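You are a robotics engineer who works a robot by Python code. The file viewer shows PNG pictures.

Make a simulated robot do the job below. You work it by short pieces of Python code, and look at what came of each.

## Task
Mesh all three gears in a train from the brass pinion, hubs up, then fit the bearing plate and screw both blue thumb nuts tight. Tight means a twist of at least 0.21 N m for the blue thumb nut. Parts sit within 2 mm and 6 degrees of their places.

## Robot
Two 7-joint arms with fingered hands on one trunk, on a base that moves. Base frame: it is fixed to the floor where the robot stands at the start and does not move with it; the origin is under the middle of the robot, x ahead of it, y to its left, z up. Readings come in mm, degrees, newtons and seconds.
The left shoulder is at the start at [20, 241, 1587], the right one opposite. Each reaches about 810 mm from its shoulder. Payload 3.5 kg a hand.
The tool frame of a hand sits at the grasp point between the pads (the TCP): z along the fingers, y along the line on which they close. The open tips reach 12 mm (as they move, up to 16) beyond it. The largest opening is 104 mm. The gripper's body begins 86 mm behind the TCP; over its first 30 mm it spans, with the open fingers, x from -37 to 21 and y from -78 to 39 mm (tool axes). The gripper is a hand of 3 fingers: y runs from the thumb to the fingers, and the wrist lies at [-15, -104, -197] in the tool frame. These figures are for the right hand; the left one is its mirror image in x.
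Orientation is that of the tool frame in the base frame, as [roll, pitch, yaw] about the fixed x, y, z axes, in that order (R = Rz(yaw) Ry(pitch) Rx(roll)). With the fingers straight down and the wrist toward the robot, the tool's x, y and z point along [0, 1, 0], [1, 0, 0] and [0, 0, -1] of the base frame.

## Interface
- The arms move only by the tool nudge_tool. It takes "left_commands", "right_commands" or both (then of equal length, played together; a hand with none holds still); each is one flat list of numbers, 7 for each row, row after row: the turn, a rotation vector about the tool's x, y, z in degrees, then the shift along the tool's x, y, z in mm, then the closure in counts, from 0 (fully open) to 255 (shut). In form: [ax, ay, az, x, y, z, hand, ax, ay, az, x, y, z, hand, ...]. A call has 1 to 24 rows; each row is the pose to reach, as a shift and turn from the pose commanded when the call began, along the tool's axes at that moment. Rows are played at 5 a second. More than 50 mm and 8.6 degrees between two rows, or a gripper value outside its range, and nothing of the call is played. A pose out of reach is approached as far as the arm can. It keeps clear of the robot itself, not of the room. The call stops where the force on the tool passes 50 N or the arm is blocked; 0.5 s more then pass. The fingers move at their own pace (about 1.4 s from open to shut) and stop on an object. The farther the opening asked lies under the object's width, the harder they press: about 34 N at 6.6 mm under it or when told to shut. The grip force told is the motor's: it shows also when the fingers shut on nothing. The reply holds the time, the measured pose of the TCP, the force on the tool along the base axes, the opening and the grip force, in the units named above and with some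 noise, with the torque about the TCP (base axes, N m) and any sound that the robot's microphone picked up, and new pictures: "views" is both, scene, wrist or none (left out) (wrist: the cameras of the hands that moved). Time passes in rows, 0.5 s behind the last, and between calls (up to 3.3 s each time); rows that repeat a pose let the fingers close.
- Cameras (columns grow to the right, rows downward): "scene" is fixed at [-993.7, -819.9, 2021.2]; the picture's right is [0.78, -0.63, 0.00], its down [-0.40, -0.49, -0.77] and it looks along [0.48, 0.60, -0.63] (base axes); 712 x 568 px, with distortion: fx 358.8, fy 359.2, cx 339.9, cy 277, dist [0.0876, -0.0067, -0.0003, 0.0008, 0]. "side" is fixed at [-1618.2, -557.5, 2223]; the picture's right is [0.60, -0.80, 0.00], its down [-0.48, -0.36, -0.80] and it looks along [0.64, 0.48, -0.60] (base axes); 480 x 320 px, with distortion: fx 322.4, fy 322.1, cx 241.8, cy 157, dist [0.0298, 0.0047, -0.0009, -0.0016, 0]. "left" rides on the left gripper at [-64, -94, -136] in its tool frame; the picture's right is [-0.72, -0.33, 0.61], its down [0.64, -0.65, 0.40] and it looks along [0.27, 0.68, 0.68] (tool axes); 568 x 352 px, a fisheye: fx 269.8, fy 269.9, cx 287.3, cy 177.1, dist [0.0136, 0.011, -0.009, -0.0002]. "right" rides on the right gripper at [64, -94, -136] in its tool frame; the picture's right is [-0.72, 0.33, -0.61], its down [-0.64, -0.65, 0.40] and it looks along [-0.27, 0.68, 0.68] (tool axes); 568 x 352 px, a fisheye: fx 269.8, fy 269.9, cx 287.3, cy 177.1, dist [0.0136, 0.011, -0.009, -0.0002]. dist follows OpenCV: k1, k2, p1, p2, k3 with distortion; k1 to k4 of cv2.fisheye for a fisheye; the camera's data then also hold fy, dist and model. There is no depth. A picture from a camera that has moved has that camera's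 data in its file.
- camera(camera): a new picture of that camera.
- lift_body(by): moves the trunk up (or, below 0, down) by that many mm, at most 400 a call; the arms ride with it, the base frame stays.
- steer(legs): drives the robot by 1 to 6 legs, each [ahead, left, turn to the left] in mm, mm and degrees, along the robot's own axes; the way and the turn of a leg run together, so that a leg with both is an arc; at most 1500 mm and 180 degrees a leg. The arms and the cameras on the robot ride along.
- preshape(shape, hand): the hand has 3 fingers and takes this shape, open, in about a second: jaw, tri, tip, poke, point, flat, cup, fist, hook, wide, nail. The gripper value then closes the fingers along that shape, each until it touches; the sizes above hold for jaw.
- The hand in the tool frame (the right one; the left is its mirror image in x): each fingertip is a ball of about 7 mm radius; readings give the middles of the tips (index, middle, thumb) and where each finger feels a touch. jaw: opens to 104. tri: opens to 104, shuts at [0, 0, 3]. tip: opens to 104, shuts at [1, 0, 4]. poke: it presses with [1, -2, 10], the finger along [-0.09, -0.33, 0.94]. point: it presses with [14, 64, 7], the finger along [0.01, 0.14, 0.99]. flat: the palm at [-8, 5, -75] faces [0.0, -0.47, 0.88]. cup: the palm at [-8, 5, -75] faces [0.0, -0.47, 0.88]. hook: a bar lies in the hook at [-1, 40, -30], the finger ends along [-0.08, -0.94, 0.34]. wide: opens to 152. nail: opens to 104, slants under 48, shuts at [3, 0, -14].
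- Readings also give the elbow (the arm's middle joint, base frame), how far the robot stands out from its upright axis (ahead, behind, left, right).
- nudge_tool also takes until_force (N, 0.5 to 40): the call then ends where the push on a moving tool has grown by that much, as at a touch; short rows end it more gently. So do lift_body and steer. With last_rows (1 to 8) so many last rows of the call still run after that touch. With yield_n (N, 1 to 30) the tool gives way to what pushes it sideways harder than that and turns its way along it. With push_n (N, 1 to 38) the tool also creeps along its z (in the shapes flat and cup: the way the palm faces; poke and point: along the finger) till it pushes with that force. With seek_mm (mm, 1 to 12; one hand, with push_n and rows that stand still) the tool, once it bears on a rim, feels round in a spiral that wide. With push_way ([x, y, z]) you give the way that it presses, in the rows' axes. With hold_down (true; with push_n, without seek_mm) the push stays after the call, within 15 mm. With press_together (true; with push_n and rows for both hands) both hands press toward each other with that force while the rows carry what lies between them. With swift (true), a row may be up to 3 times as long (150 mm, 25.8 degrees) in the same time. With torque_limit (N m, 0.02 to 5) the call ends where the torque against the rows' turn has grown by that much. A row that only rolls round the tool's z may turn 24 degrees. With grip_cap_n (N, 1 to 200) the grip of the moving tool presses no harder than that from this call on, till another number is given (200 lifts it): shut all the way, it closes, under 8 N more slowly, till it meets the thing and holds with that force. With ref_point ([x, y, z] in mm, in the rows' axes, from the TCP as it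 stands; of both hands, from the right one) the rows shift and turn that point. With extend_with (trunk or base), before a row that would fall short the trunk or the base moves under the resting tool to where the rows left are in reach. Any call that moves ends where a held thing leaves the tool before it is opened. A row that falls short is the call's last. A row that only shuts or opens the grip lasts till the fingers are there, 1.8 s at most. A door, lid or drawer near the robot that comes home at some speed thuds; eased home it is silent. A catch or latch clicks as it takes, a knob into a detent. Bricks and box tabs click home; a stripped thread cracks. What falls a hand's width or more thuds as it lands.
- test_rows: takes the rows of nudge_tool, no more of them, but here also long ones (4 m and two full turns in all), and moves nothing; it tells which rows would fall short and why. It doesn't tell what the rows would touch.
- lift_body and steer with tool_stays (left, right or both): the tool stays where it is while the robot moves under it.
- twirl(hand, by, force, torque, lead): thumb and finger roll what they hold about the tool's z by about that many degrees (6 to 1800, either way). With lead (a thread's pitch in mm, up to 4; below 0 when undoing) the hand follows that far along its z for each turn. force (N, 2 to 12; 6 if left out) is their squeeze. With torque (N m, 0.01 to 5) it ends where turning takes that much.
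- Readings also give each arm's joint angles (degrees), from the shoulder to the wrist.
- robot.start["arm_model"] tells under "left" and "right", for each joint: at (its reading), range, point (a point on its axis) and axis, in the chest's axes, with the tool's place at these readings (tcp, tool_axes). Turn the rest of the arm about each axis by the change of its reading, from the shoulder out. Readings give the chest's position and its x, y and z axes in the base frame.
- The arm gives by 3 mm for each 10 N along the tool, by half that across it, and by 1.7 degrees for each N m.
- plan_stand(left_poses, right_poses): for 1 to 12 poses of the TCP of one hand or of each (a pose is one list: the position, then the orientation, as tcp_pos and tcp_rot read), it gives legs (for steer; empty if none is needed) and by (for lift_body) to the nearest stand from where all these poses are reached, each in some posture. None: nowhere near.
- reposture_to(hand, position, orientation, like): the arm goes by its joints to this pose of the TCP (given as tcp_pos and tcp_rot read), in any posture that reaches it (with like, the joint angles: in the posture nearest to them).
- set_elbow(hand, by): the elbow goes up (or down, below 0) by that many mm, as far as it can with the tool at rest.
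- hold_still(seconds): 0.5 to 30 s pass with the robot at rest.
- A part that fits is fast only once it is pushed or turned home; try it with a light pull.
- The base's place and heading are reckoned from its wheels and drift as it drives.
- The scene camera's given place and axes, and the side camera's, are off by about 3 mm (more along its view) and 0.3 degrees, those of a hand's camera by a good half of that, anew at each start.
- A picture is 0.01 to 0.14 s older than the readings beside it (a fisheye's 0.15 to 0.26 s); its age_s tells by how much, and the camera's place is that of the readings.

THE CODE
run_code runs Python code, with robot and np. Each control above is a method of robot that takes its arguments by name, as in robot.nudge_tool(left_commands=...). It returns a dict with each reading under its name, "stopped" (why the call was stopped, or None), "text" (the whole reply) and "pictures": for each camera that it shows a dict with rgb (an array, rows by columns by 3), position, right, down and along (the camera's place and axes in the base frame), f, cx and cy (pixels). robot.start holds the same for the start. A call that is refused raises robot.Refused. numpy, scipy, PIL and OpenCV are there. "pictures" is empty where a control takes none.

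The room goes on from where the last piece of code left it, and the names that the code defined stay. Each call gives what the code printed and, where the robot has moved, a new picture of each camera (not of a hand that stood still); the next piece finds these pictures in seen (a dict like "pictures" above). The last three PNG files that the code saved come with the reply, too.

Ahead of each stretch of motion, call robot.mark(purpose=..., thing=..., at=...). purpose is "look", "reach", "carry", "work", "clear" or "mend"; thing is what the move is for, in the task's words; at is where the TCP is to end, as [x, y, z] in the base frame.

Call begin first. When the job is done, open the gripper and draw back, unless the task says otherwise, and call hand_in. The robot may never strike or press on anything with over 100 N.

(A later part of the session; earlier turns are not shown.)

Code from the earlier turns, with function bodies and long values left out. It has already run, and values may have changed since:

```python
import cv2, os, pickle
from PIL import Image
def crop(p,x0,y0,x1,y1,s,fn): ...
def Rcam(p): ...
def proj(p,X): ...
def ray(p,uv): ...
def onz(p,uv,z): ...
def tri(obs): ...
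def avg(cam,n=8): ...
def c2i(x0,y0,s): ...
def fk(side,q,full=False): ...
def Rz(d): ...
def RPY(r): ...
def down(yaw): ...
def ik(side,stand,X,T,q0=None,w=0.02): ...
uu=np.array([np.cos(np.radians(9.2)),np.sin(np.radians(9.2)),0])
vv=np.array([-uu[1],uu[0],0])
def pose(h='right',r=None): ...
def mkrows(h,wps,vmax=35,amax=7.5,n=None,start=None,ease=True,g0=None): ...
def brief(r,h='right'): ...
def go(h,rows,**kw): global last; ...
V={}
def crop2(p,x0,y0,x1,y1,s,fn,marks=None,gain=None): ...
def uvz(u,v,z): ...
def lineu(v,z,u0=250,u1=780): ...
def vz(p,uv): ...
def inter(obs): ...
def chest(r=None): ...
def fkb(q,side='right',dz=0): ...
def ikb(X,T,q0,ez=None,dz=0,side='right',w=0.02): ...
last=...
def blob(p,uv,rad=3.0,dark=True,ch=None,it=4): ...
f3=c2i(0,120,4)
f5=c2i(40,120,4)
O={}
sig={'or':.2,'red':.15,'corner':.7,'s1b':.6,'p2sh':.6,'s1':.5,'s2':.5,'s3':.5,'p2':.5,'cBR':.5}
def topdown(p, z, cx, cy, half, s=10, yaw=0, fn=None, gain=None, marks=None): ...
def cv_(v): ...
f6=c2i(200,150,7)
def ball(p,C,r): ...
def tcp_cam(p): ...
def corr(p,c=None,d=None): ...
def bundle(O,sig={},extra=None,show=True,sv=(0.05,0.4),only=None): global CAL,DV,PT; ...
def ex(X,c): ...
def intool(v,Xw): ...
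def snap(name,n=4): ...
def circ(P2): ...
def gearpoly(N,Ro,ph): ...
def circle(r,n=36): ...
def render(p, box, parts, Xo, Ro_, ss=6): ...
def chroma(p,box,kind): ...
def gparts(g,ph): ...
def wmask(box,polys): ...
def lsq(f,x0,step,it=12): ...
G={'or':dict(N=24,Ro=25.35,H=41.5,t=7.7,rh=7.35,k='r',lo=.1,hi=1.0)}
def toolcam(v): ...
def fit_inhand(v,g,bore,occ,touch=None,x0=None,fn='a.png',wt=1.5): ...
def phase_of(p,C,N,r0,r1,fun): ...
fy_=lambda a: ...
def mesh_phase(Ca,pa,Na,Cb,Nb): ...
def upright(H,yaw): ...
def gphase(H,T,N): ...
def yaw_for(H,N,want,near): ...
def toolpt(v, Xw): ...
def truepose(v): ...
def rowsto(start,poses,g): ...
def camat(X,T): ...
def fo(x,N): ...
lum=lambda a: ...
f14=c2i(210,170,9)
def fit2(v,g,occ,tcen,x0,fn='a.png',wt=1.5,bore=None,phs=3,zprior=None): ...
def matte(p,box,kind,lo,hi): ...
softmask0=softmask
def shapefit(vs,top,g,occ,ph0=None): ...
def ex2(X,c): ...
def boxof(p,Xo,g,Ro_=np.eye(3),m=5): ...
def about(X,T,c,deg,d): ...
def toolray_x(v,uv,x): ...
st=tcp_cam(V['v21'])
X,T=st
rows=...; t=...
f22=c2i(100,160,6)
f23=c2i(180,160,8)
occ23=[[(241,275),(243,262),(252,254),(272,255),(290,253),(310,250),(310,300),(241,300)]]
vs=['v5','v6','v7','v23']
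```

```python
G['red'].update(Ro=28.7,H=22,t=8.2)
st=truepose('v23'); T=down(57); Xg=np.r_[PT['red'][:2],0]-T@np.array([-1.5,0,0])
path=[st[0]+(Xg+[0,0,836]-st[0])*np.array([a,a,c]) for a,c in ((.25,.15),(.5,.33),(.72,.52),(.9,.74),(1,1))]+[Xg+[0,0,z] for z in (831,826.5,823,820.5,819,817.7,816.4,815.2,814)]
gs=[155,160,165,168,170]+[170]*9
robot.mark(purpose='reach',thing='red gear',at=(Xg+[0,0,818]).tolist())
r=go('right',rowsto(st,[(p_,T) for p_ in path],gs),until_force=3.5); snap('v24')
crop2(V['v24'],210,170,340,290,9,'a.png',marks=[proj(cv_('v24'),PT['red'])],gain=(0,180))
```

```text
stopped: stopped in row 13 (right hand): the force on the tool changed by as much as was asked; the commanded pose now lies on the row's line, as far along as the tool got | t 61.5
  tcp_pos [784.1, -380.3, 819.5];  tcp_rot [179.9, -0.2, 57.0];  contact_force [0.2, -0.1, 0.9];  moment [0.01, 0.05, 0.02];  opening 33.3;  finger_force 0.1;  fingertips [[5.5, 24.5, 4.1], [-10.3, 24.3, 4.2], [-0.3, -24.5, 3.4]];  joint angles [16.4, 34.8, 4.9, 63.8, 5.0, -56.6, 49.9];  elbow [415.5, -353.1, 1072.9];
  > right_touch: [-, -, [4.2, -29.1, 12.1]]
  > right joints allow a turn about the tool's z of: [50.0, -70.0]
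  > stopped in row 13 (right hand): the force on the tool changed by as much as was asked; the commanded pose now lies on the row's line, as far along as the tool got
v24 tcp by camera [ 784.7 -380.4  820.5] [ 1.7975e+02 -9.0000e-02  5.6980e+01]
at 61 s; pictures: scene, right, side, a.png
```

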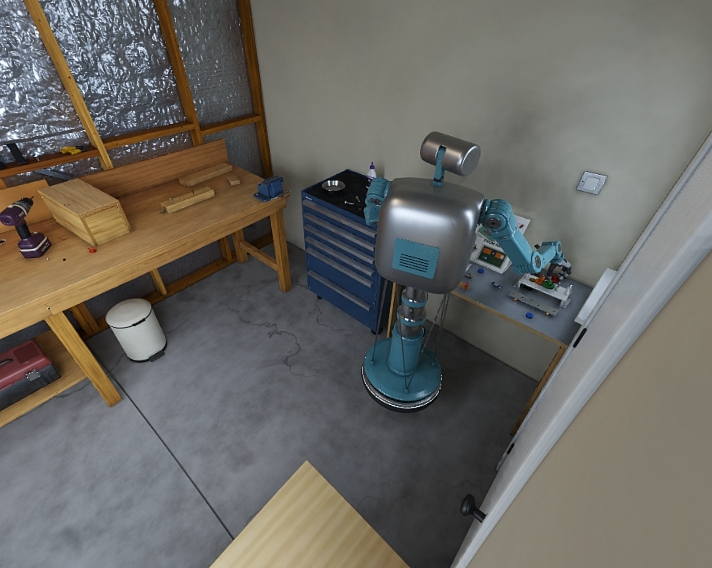

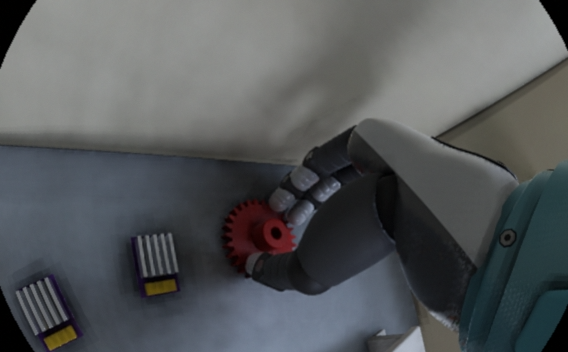

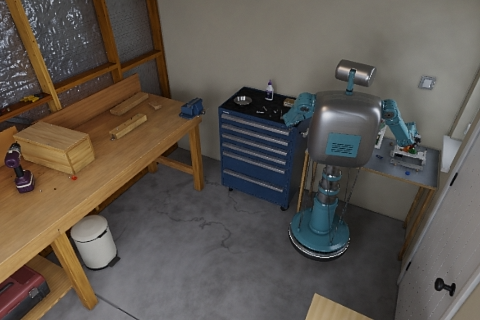

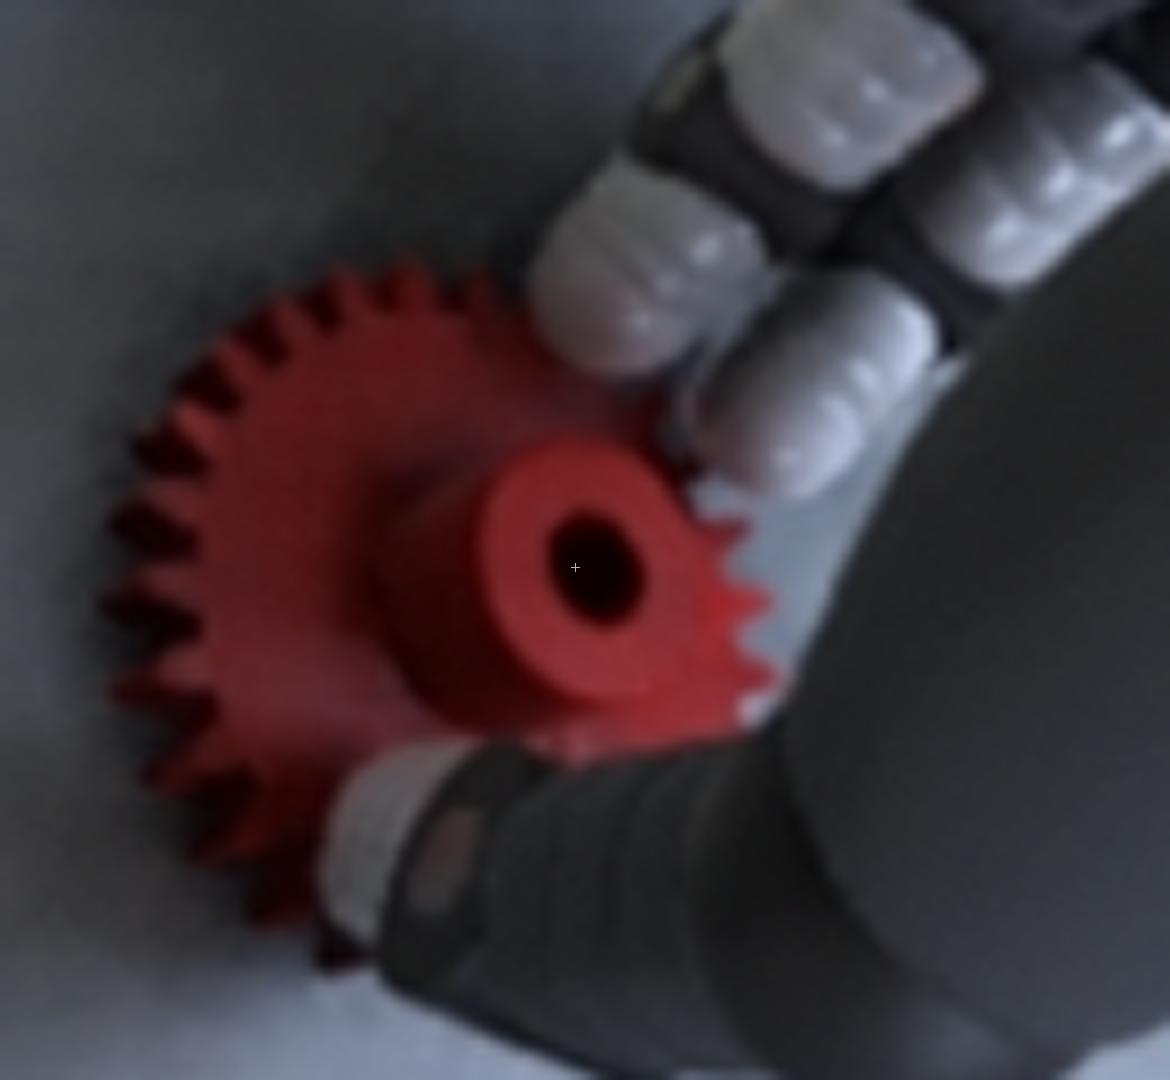

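```python
b24=blob(V['v24'],f14(596,566),8,ch=0)
occ24=[[(241,280),(243,258),(252,250),(272,252),(290,250),(298,246),(310,246),(310,300),(241,300)],[(266,180),(266,208),(276,215),(285,216),(292,226),(310,226),(310,180)]]
H24=fit2('v24',G['red'],occ24,None,[0,0,2,0,0,0],bore=b24)
pt=toolcam('v24'); top=onz(pt,b24,1.6)*[1,-1,-1]; print('by touch height',top)
d=np.array([top[0]+1.5,top[1]-0.0,-1.2]); print('shift',d)
if np.abs(d).max()<4:
    robot.mark(purpose='reach',thing='red gear',at=(tcp_cam(V['v24'])[0]+down(57)@d).tolist())
    r=go('right',[0,0,0,*d.tolist(),172, 0,0,0,*d.tolist(),255],grip_cap_n=15); snap('v25')
    crop2(V['v25'],210,170,340,290,9,'b.png',gain=(0,180))
```

```text
v24 cost [139.6, 21.3, 20.9] top [ 0.16 -2.44 -2.16] bottom [ 0.27 -2.55 19.84] tilt [ 0.3 -0.3] phase 5.0
by touch height [-0.08521613 -2.00114012 -1.6       ]
shift [ 1.41478387 -2.00114012 -1.2       ]
stopped: None | t 62.9
  tcp_pos [783.1, -377.4, 821.1];  tcp_rot [179.8, -0.2, 57.0];  contact_force [-0.1, 0.1, -0.1];  moment [0.01, -0.03, -0.01];  opening 13.5;  finger_force 10.0;  fingertips [[6.2, 11.2, 3.6], [-11.9, 11.5, 3.9], [-0.4, -16.6, 3.0]];  joint angles [16.1, 34.7, 4.9, 64.6, 4.8, -57.1, 50.2];  elbow [413.1, -357.7, 1073.4];
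  > right_touch: [[3.7, 7.0, 4.4], [-5.9, 6.7, 4.3], [-1.2, -10.9, 2.3]]
  > right joints allow a turn about the tool's z of: [50.0, -70.0]
v25 tcp by camera [ 783.4 -377.3  821.3] [ 1.7981e+02 -1.2000e-01  5.7050e+01]
at 63 s; pictures: scene, right, side, a.png, b.png
```

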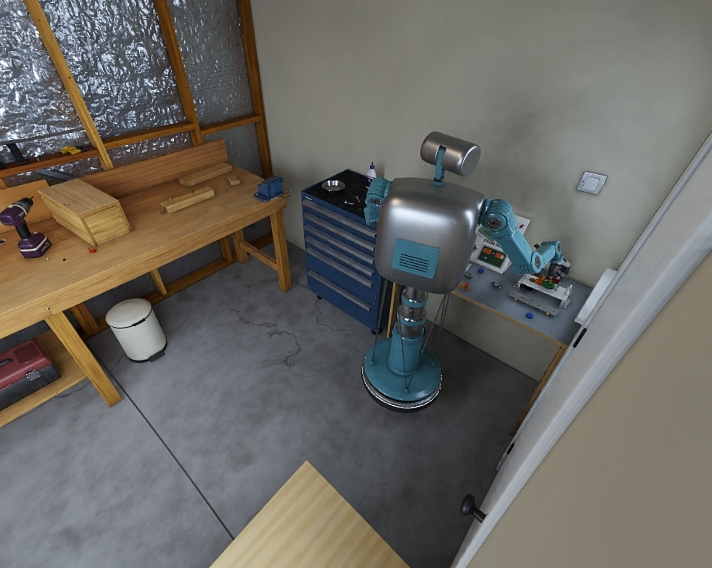

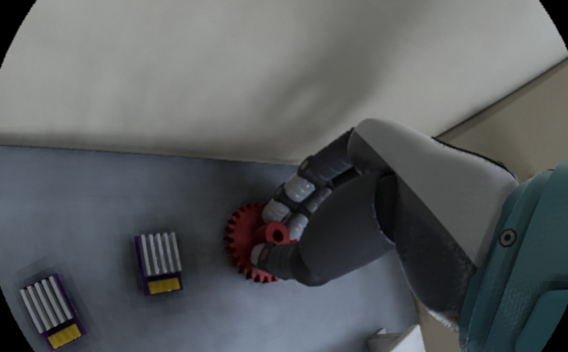

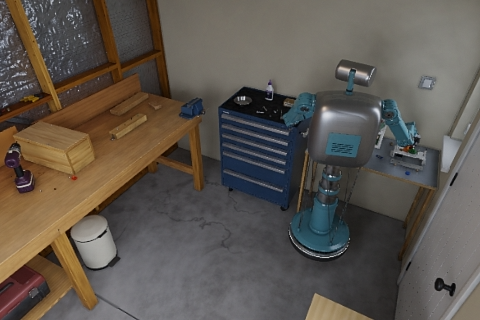

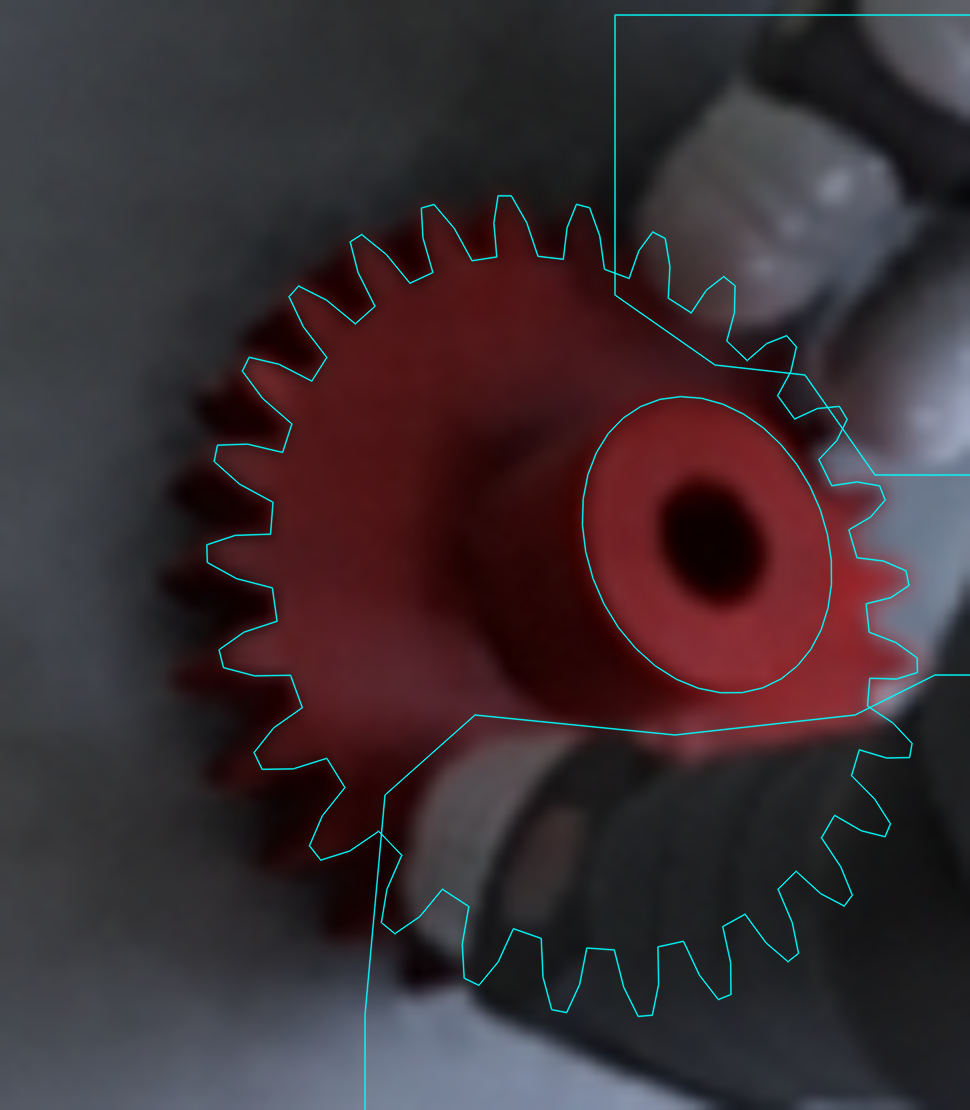

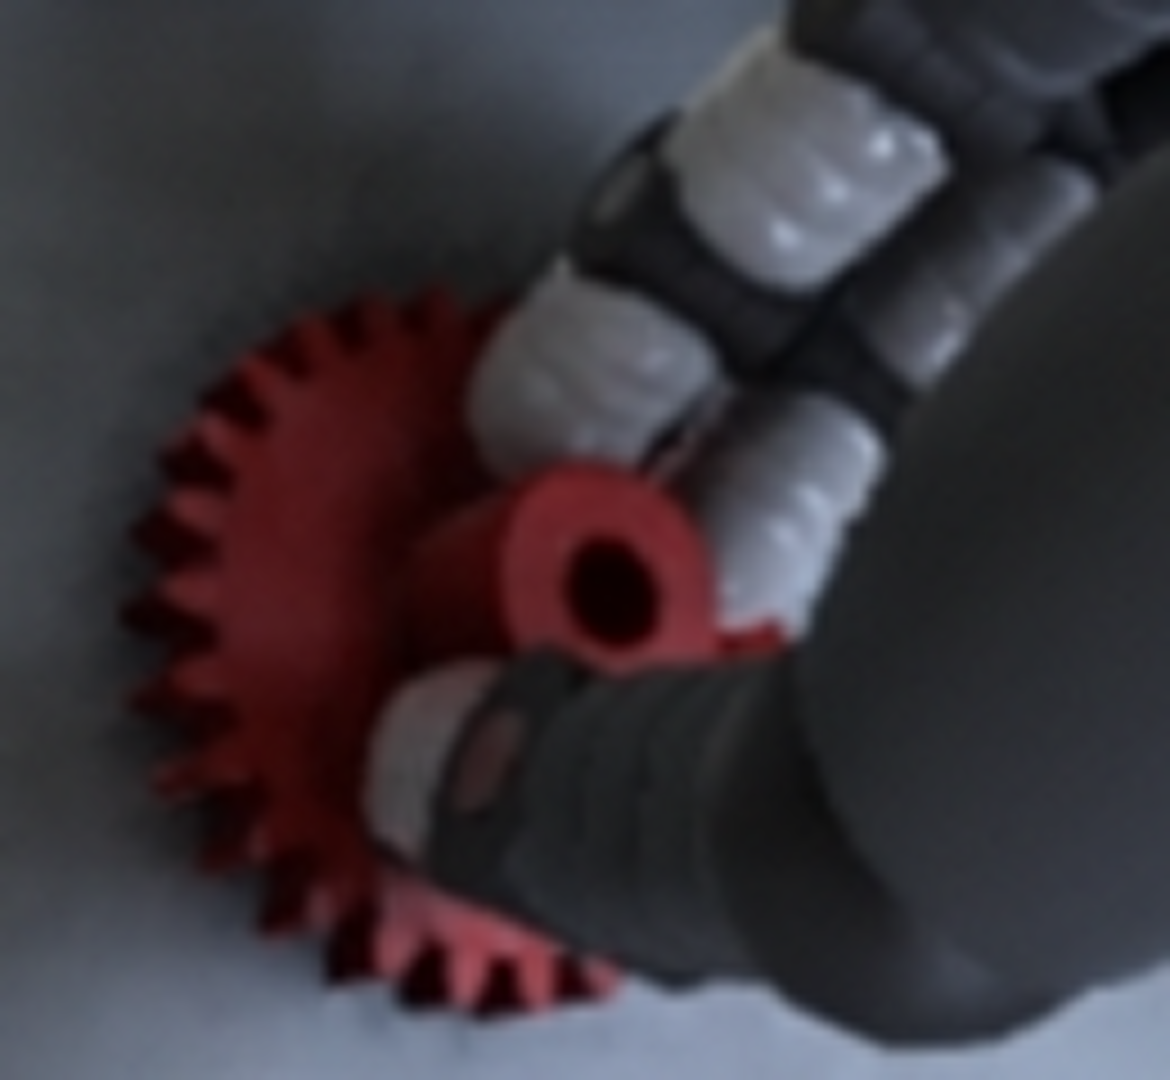

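```python
s2=PT['s2']
print([ (z,np.round(phase_of(cv_('v22'),np.r_[s2[:2],z],11,10.5,12.5,lambda a:a[:,1]),1)) for z in (876,877,878)],np.round(phase_of(cv_('v22'),np.r_[s2[:2],867.5],26,25,27,lambda a:a[:,1]-a[:,0]),1))
print('on table',[(v,np.round(phase_of(cv_(v),np.r_[onz(cv_(v),O['gr'][v],830)[:2],815.5],11,10.5,12.5,lambda a:a[:,1]),1),np.round(phase_of(cv_(v),np.r_[onz(cv_(v),O['gr'][v],830)[:2],806],26,25,27,lambda a:a[:,1]-a[:,0]),1)) for v in ('v1','v13')])
st=tcp_cam(V['v25']); X,T=st
rows=mkrows('right',[(X+[0,0,10],T,255),([750,-400,885],down(66),255),([668,-452,944],down(84),255)],vmax=26,start=st); rows=[0,0,0,0,0,-3,255.]+rows+rows[-7:]
t=robot.test_rows(right_commands=rows)['text']; print(len(rows)//7,t)
if 'every row' in t:
    robot.mark(purpose='carry',thing='red gear',at=[668,-452,944])
    r=go('right',rows,grip_cap_n=12); snap('v26')
    crop2(V['v26'],80,160,330,352,6,'a.png',marks=[proj(cv_('v26'),PT[k]) for k in ['s1','s2','s3','p1','p2','pin']],gain=(0,220))
```

```text
[(876, array([ 8.6, 32.5])), (877, array([ 7.8, 27.4])), (878, array([ 6.9, 20.1]))] [ 3.3 17.1]
on table [('v1', array([5.4, 5. ]), array([ 8.6, 12.4])), ('v13', array([27. , 13.3]), array([ 8.6, 18.2]))]
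12 every row is in reach
right fingertips at the last pose, as now bent (base frame): [[679.0, -448.0, 939.0], [678.0, -465.0, 939.0], [651.0, -451.0, 940.0]]
stopped: None | t 65.5
  tcp_pos [666.3, -453.8, 943.9];  tcp_rot [179.6, 0.0, 84.0];  contact_force [-0.2, 1.0, -0.5];  moment [0.01, -0.02, -0.02];  opening 9.8;  finger_force 8.4;  fingertips [[7.1, 10.4, 3.5], [-11.9, 11.5, 3.9], [0.0, -14.8, 2.9]];  joint angles [-30.5, 46.5, 40.0, 102.8, 44.4, -59.1, 18.3];  elbow [281.7, -481.0, 1131.5];
  > right_touch: [[3.4, 7.5, 4.5], [-7.8, 7.8, 3.9], [-1.3, -10.3, 3.1]]
  > right joints allow a turn about the tool's z of: [90.0, -130.0]
v26 tcp by camera [ 667.1 -453.1  944.6] [ 1.7966e+02 -2.0000e-02  8.4000e+01]
at 65 s; pictures: scene, right, side, a.png
```

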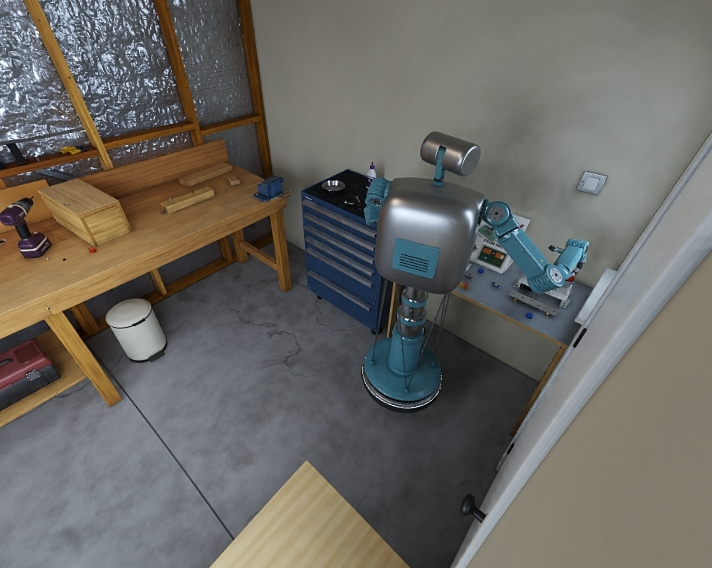

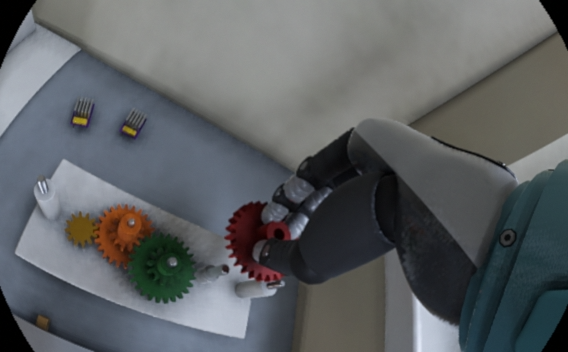

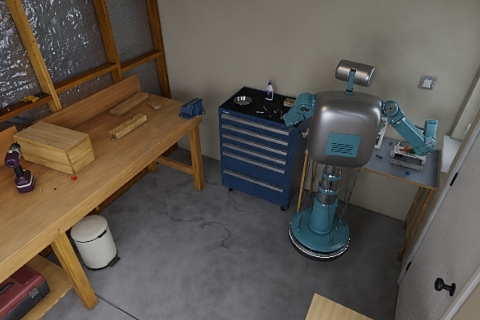

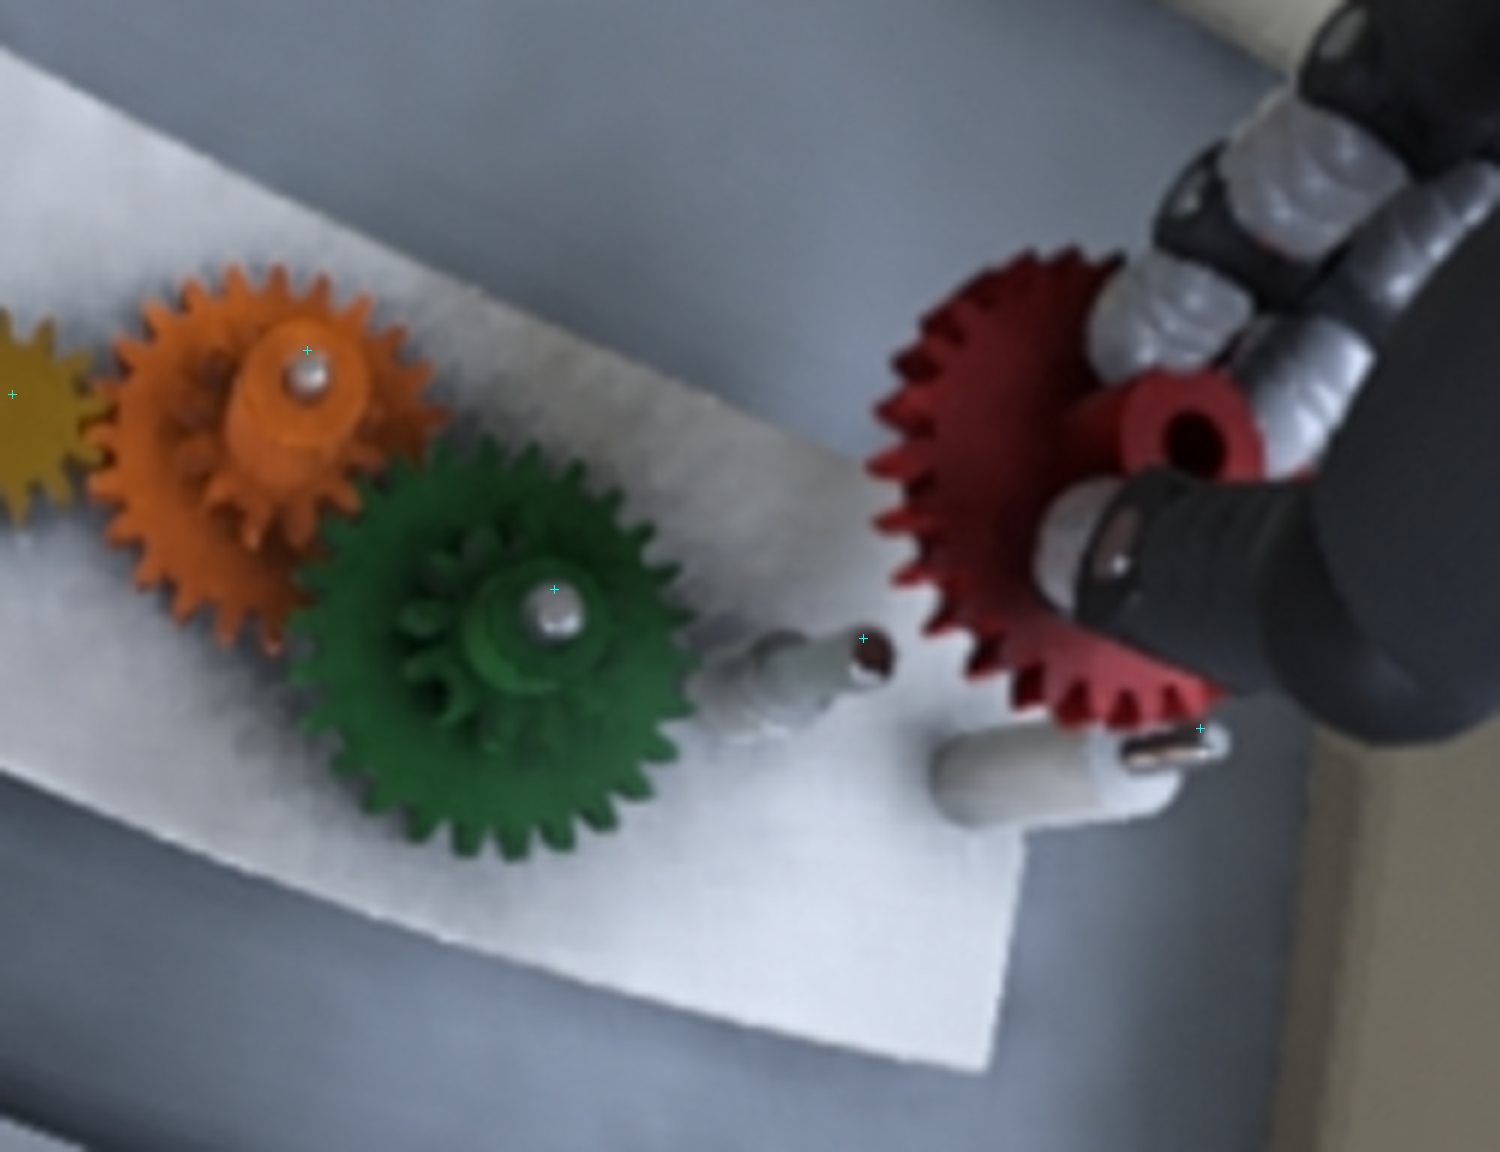

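```python
def settle(name):
    global last
    r=robot.hold_still(seconds=0.5); last=r; brief(r); snap(name)
settle('v27')
crop2(V['v27'],80,160,330,352,6,'a.png',marks=[proj(cv_('v27'),PT[k]) for k in ['s1','s2','s3','p1','p2','pin']],gain=(0,220))
```

```text
stopped: None | t 66.0
  tcp_pos [666.2, -454.0, 943.8];  tcp_rot [179.7, 0.0, 83.9];  contact_force [-0.2, 0.1, 0.3];  moment [-0.03, 0.01, -0.01];  opening 9.8;  finger_force 8.6;  fingertips [[7.1, 10.4, 3.5], [-11.9, 11.5, 3.9], [0.0, -14.8, 2.9]];  joint angles [-30.5, 46.5, 40.0, 102.8, 44.3, -59.2, 18.4];  elbow [281.7, -481.0, 1131.5];
  > left_mean force: [-0.06, -0.02, 0.12]
  > right_mean force: [-0.15, -0.13, -0.57]
  > right_touch: [[2.8, 6.7, 3.7], [-6.7, 8.3, 3.5], [-0.9, -10.3, 3.7]]
v27 tcp by camera [ 666.4 -453.5  943.2] [1.7975e+02 2.0000e-02 8.3960e+01]
at 66 s; pictures: scene, side, a.png
```

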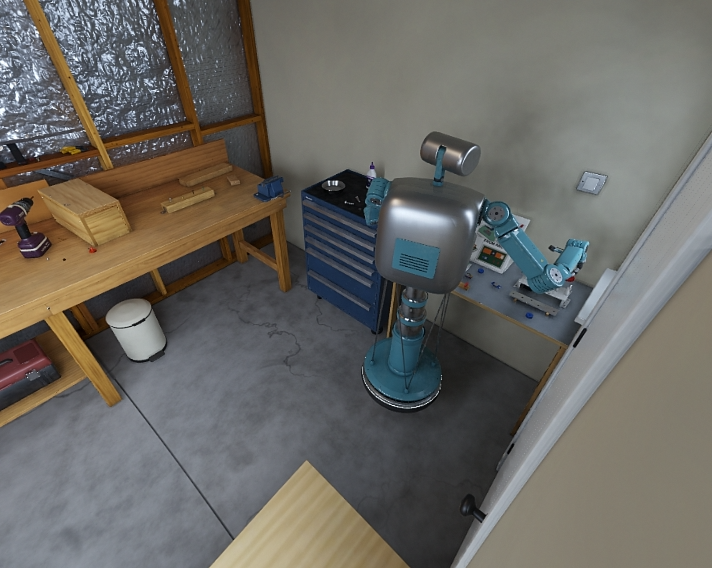

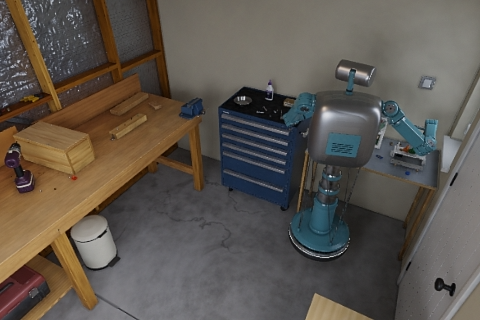

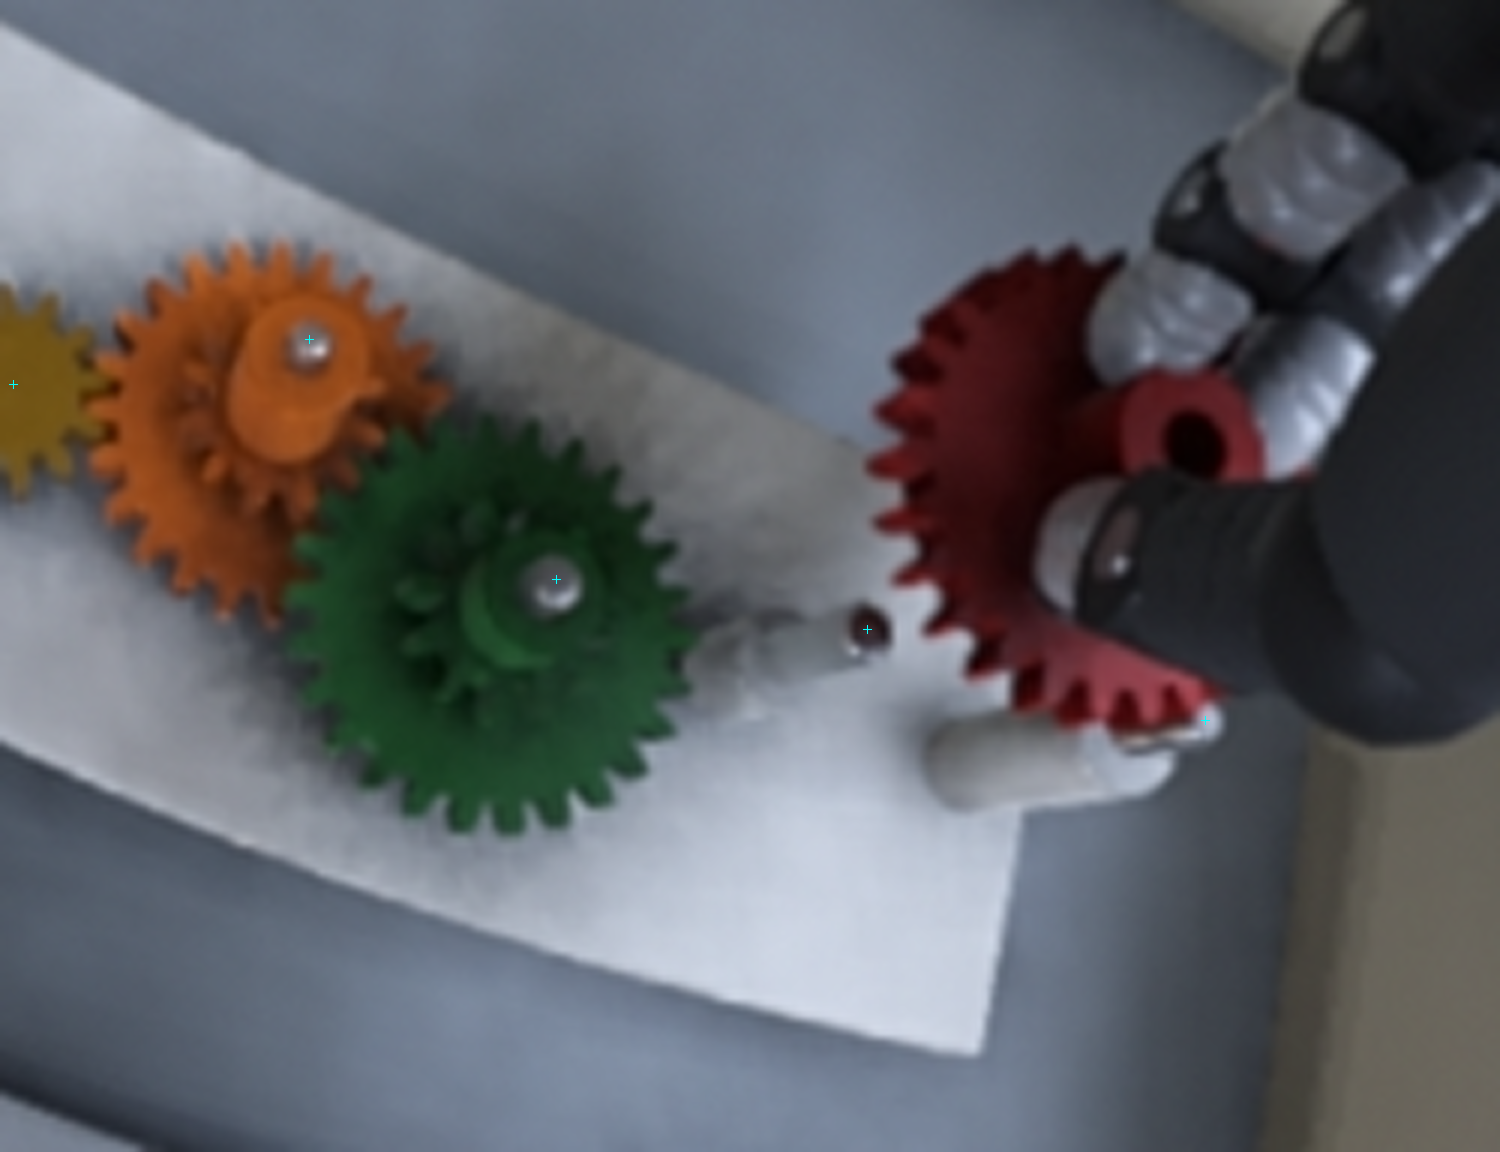

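```python
f27=c2i(80,160,6)
for k,uv in dict(s1=(309,347),s2=(555,586),s3=(868,629),p2=(1206,722),cFR=(982,1056)).items(): O[k]['v27']=f27(*uv)
O['cBL']['v27']=None; del O['cBL']['v27']
bundle(O,sig=sig,extra=ex2,sv=(0.1,0.8),only=['s1','s2','s3','p1','p2'])
tc=circ(last['right_touch']); print(tc)
occ27=[[(252,262),(251,246),(262,237),(276,236),(282,239),(310,238),(310,290),(284,277),(268,270)],[(262,180),(259,214),(263,224),(272,220),(284,220),(292,234),(310,236),(310,180)],[(215,258),(231,258),(231,272),(215,272)],[(262,283),(290,274),(290,300),(262,300)]]
b27=blob(V['v27'],f27(1194,443),7.5,ch=0)
Hr=fit2('v27',G['red'],occ27,[tc[0][0],tc[0][1],3.6],[-1,1,1,0,0,0],bore=b27,wt=1.0)
Hr0=fit2('v27',G['red'],occ27,None,Hr['x'],bore=b27,phs=1,fn='c.png')
s2=PT['s2']; ims=[]
for v in ('v22','v26','v27'):
    p=cv_(v); C=onz(p,O['s2'][v] if v in O['s2'] else f27(555,611),s2[2])
    print(v,np.round(phase_of(p,np.r_[C[:2],877],11,10.5,12.5,lambda a:a[:,1]),1),np.round(phase_of(p,np.r_[C[:2],867.5],26,25,27,lambda a:a[:,1]-a[:,0]),1))
    im=topdown(p,877,C[0],C[1],20,11,gain=(0,130)); q=gearpoly(11,13,np.radians(8)); q=np.c_[(20-q[:,1])*11,(20-q[:,0])*11]
    im2=im.copy(); cv2.polylines(im2,[np.round(q).astype(np.int32)],True,(0,255,255),1,cv2.LINE_AA); ims.append(np.vstack([im,im2]))
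Image.fromarray(np.hstack(ims)).save('b.png')
```

```text
cal [ 0.066 -0.003  0.128 -0.047 -1.389  0.504  0.428 -0.003 -0.171 -0.   ] sd [0.14 0.15 0.12 0.55 0.56 1.11 0.7  0.72 0.7  0.  ] cost 76.7
{'v1': [-0.1, 0.4, 0.7], 'v10': [0.1, -0.0, -0.2], 'v12': [0.6, -1.0, -1.7], 'v13': [0.6, -0.4, -0.1], 'v16': [-0.7, 0.0, 0.2], 'v17': [-0.3, 0.6, 1.0], 'v18': [-0.6, -0.3, -0.5], 'v19': [-0.4, 0.4, 0.2], 'v2': [-1.6, -0.1, 0.5], 'v20': [-0.5, -0.2, -0.4], 'v22': [0.2, -0.3, 0.6], 'v23': [-1.1, 0.5, 0.2], 'v27': [0.4, 0.2, -0.1], 'v3': [0.2, -0.3, -0.1], 'v4': [0.1, -0.3, 0.1], 'v5': [0.5, 0.8, -1.5], 'v6': [0.4, 0.3, 1.1], 'v7': [0.5, 0.2, 0.2], 'v8': [0.8, 0.1, -0.7], 'v9': [0.1, -0.6, 0.0]}
s1 [ 640.2 -372.1  896.3] [0.7 0.6 1. ] [[-0.6, -0.1], [-0.1, 0.2], [-0.5, 0.1], [-0.3, 0.1], [-0.5, -0.2], [0.3, 0.0], [-0.2, 0.0], [0.2, -0.0], [0.5, -0.2], [0.6, 0.5], [0.4, -0.2], [-0.0, -0.3]]
s2 [ 632.  -409.9  896.5] [0.7 0.7 1.1] [[-0.1, -0.0], [0.0, 0.0], [-0.9, -0.1], [-0.2, -0.1], [0.0, -0.2], [0.6, 0.7], [0.1, 0.1], [0.2, -0.2]]
s3 [ 646.4 -446.8  896.5] [0.7 0.8 1.1] [[0.0, -0.1], [0.6, 0.2], [-0.3, -0.1], [-0.1, -0.4], [0.1, -0.3], [-0.1, 0.6]]
p2 [ 652.1 -488.7  910.4] [0.8 0.9 1.2] [[0.2, 0.2], [0.3, 0.5], [-0.5, -0.1], [0.1, -0.8], [-0.0, 0.2]]
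p1 [ 623.2 -309.3  910.4] [0.8 0.7 1.2] [[0.1, -0.2], [0.0, 0.0], [0.1, -0.1], [0.2, 0.6], [-0.4, -0.8], [0.0, 0.3]]
(array([-3.35838609, -0.86229244]), np.float64(9.752639961251685))
v27 cost [36.9, 36.8, 36.7] top [-4.93  0.59  3.24] bottom [-4.05  0.98 25.21] tilt [-1.  -2.3] phase 3.8
v27 cost [30.3] top [-5.58  1.45  4.51] bottom [-4.16  1.3  26.46] tilt [ 0.4 -3.7] phase 4.0
v22 [ 8.  29.4] [ 3.3 17.4]
v26 [8.6 6.3] [ 3.8 17.4]
v27 [13.5  1.7] [ 3.2 17. ]
at 66 s; pictures: a.png, c.png, b.png
```

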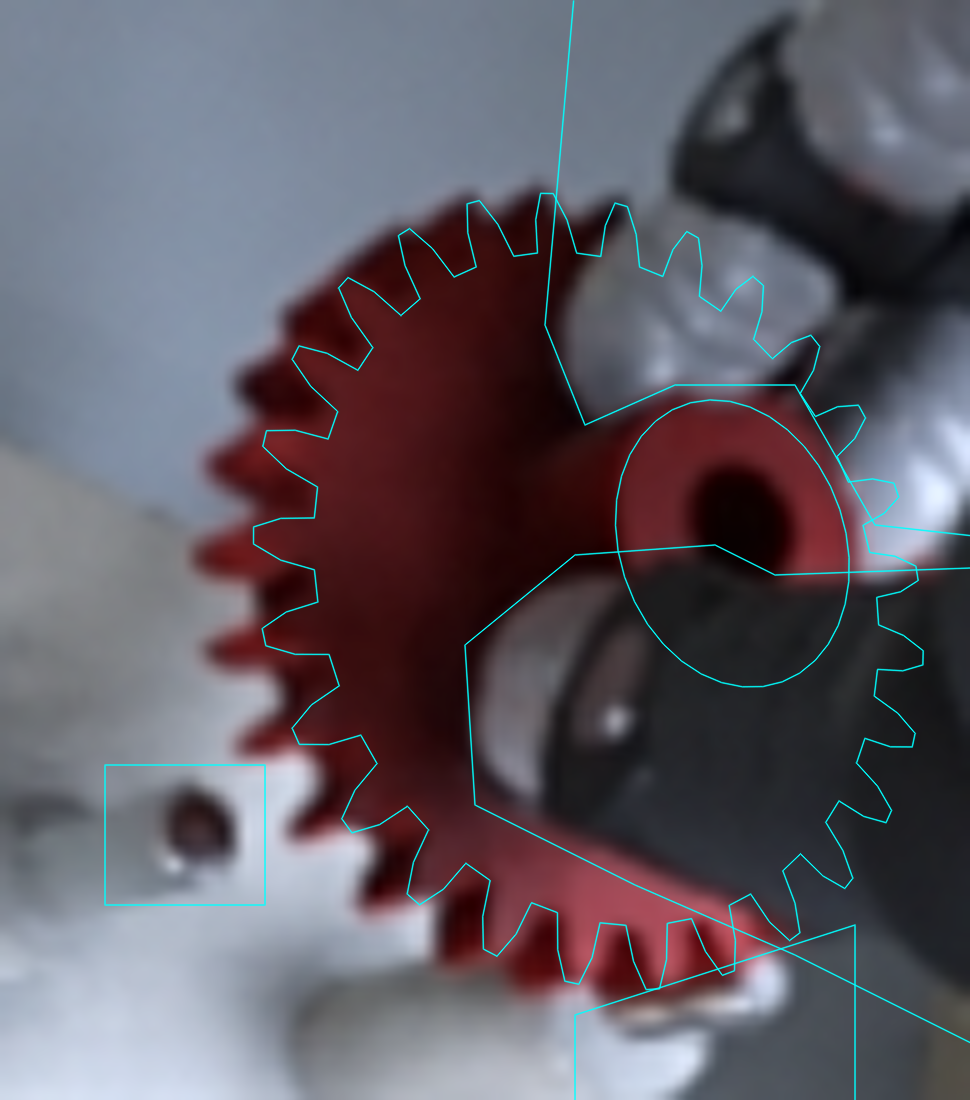

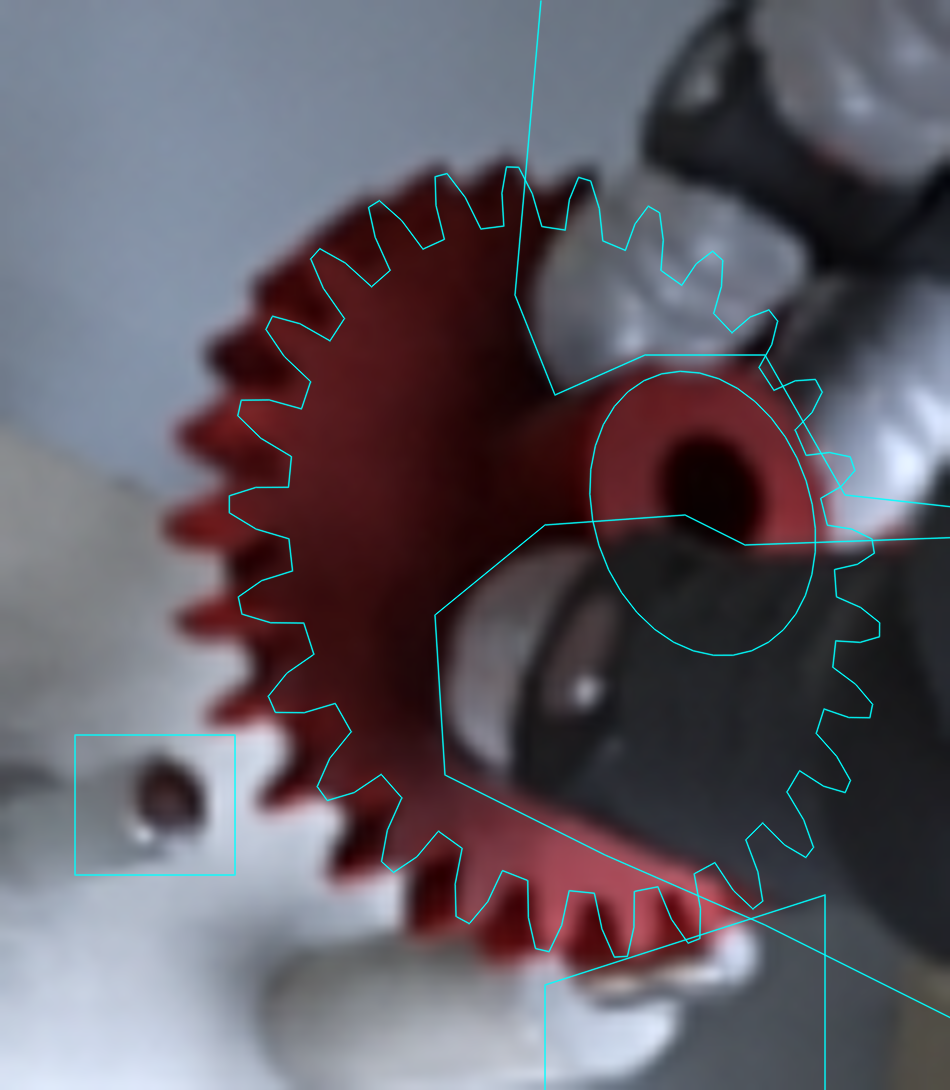

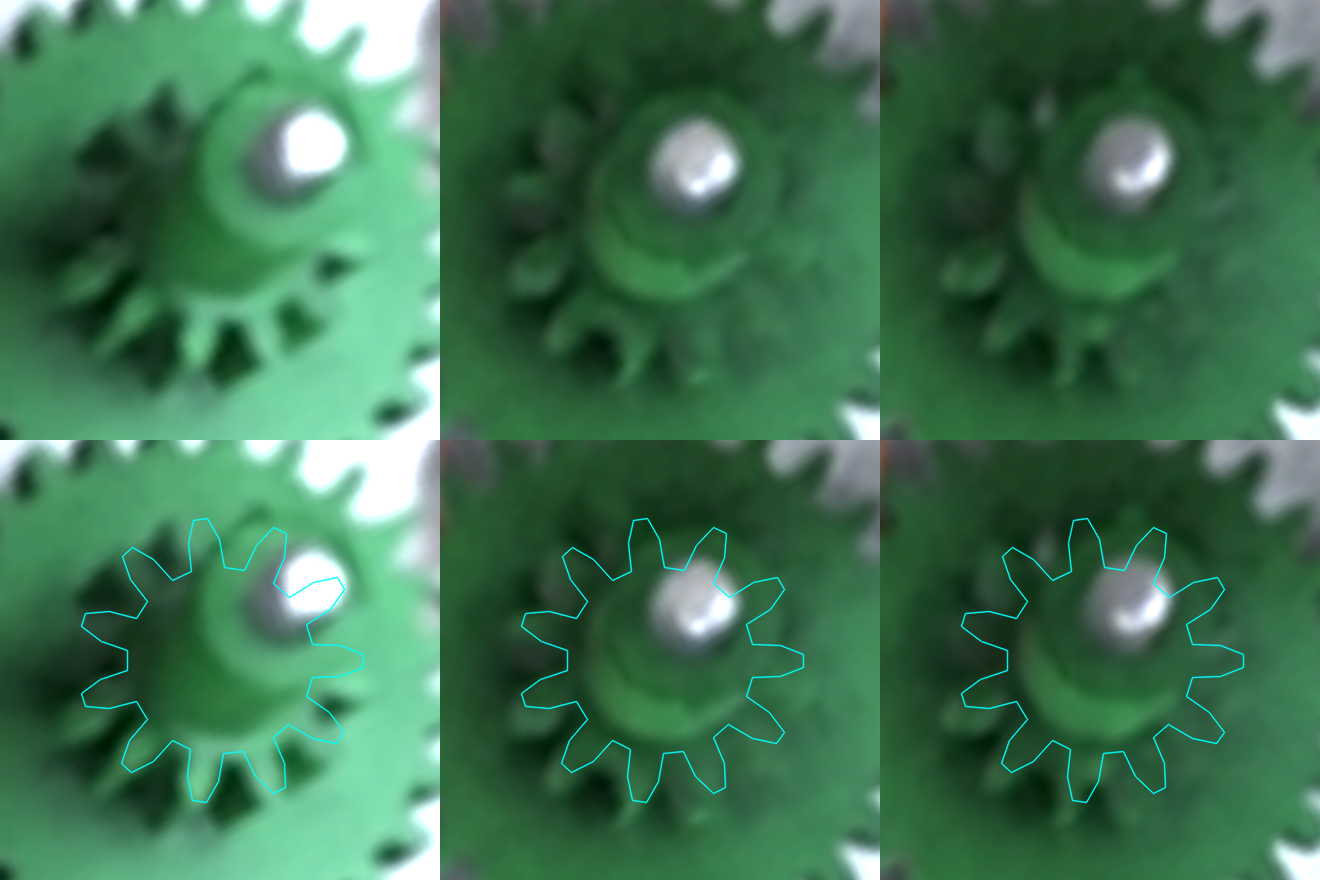

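```python
b27=f27(1194,444)
Hr=fit2('v27',G['red'],occ27,[tc[0][0],tc[0][1],3.6],Hr['x'],bore=b27,wt=1.0,phs=1)
Hr0=fit2('v27',G['red'],occ27,None,Hr['x'],bore=b27,phs=1,fn='c.png')
occ25=[[(250,262),(249,248),(260,240),(272,240),(282,242),(310,240),(310,290),(284,280),(268,272)],occ27[1]]
H25=fit2('v25',G['red'],occ25,None,Hr['x'],bore=f14(612,591),phs=2,fn='b.png')
```

```text
v27 cost [20.1] top [-3.98  1.22  1.76] bottom [-3.56 -0.25 23.71] tilt [ 3.8 -1.1] phase 3.1
v27 cost [15.0] top [-4.25  1.61  2.35] bottom [-3.680e+00  2.000e-02  2.429e+01] tilt [ 4.2 -1.5] phase 3.2
v25 cost [77.4, 77.0] top [-3.35 -0.8   1.17] bottom [-2.51 -1.68 23.14] tilt [ 2.3 -2.2] phase 16.4
at 66 s; pictures: a.png, c.png, b.png
```

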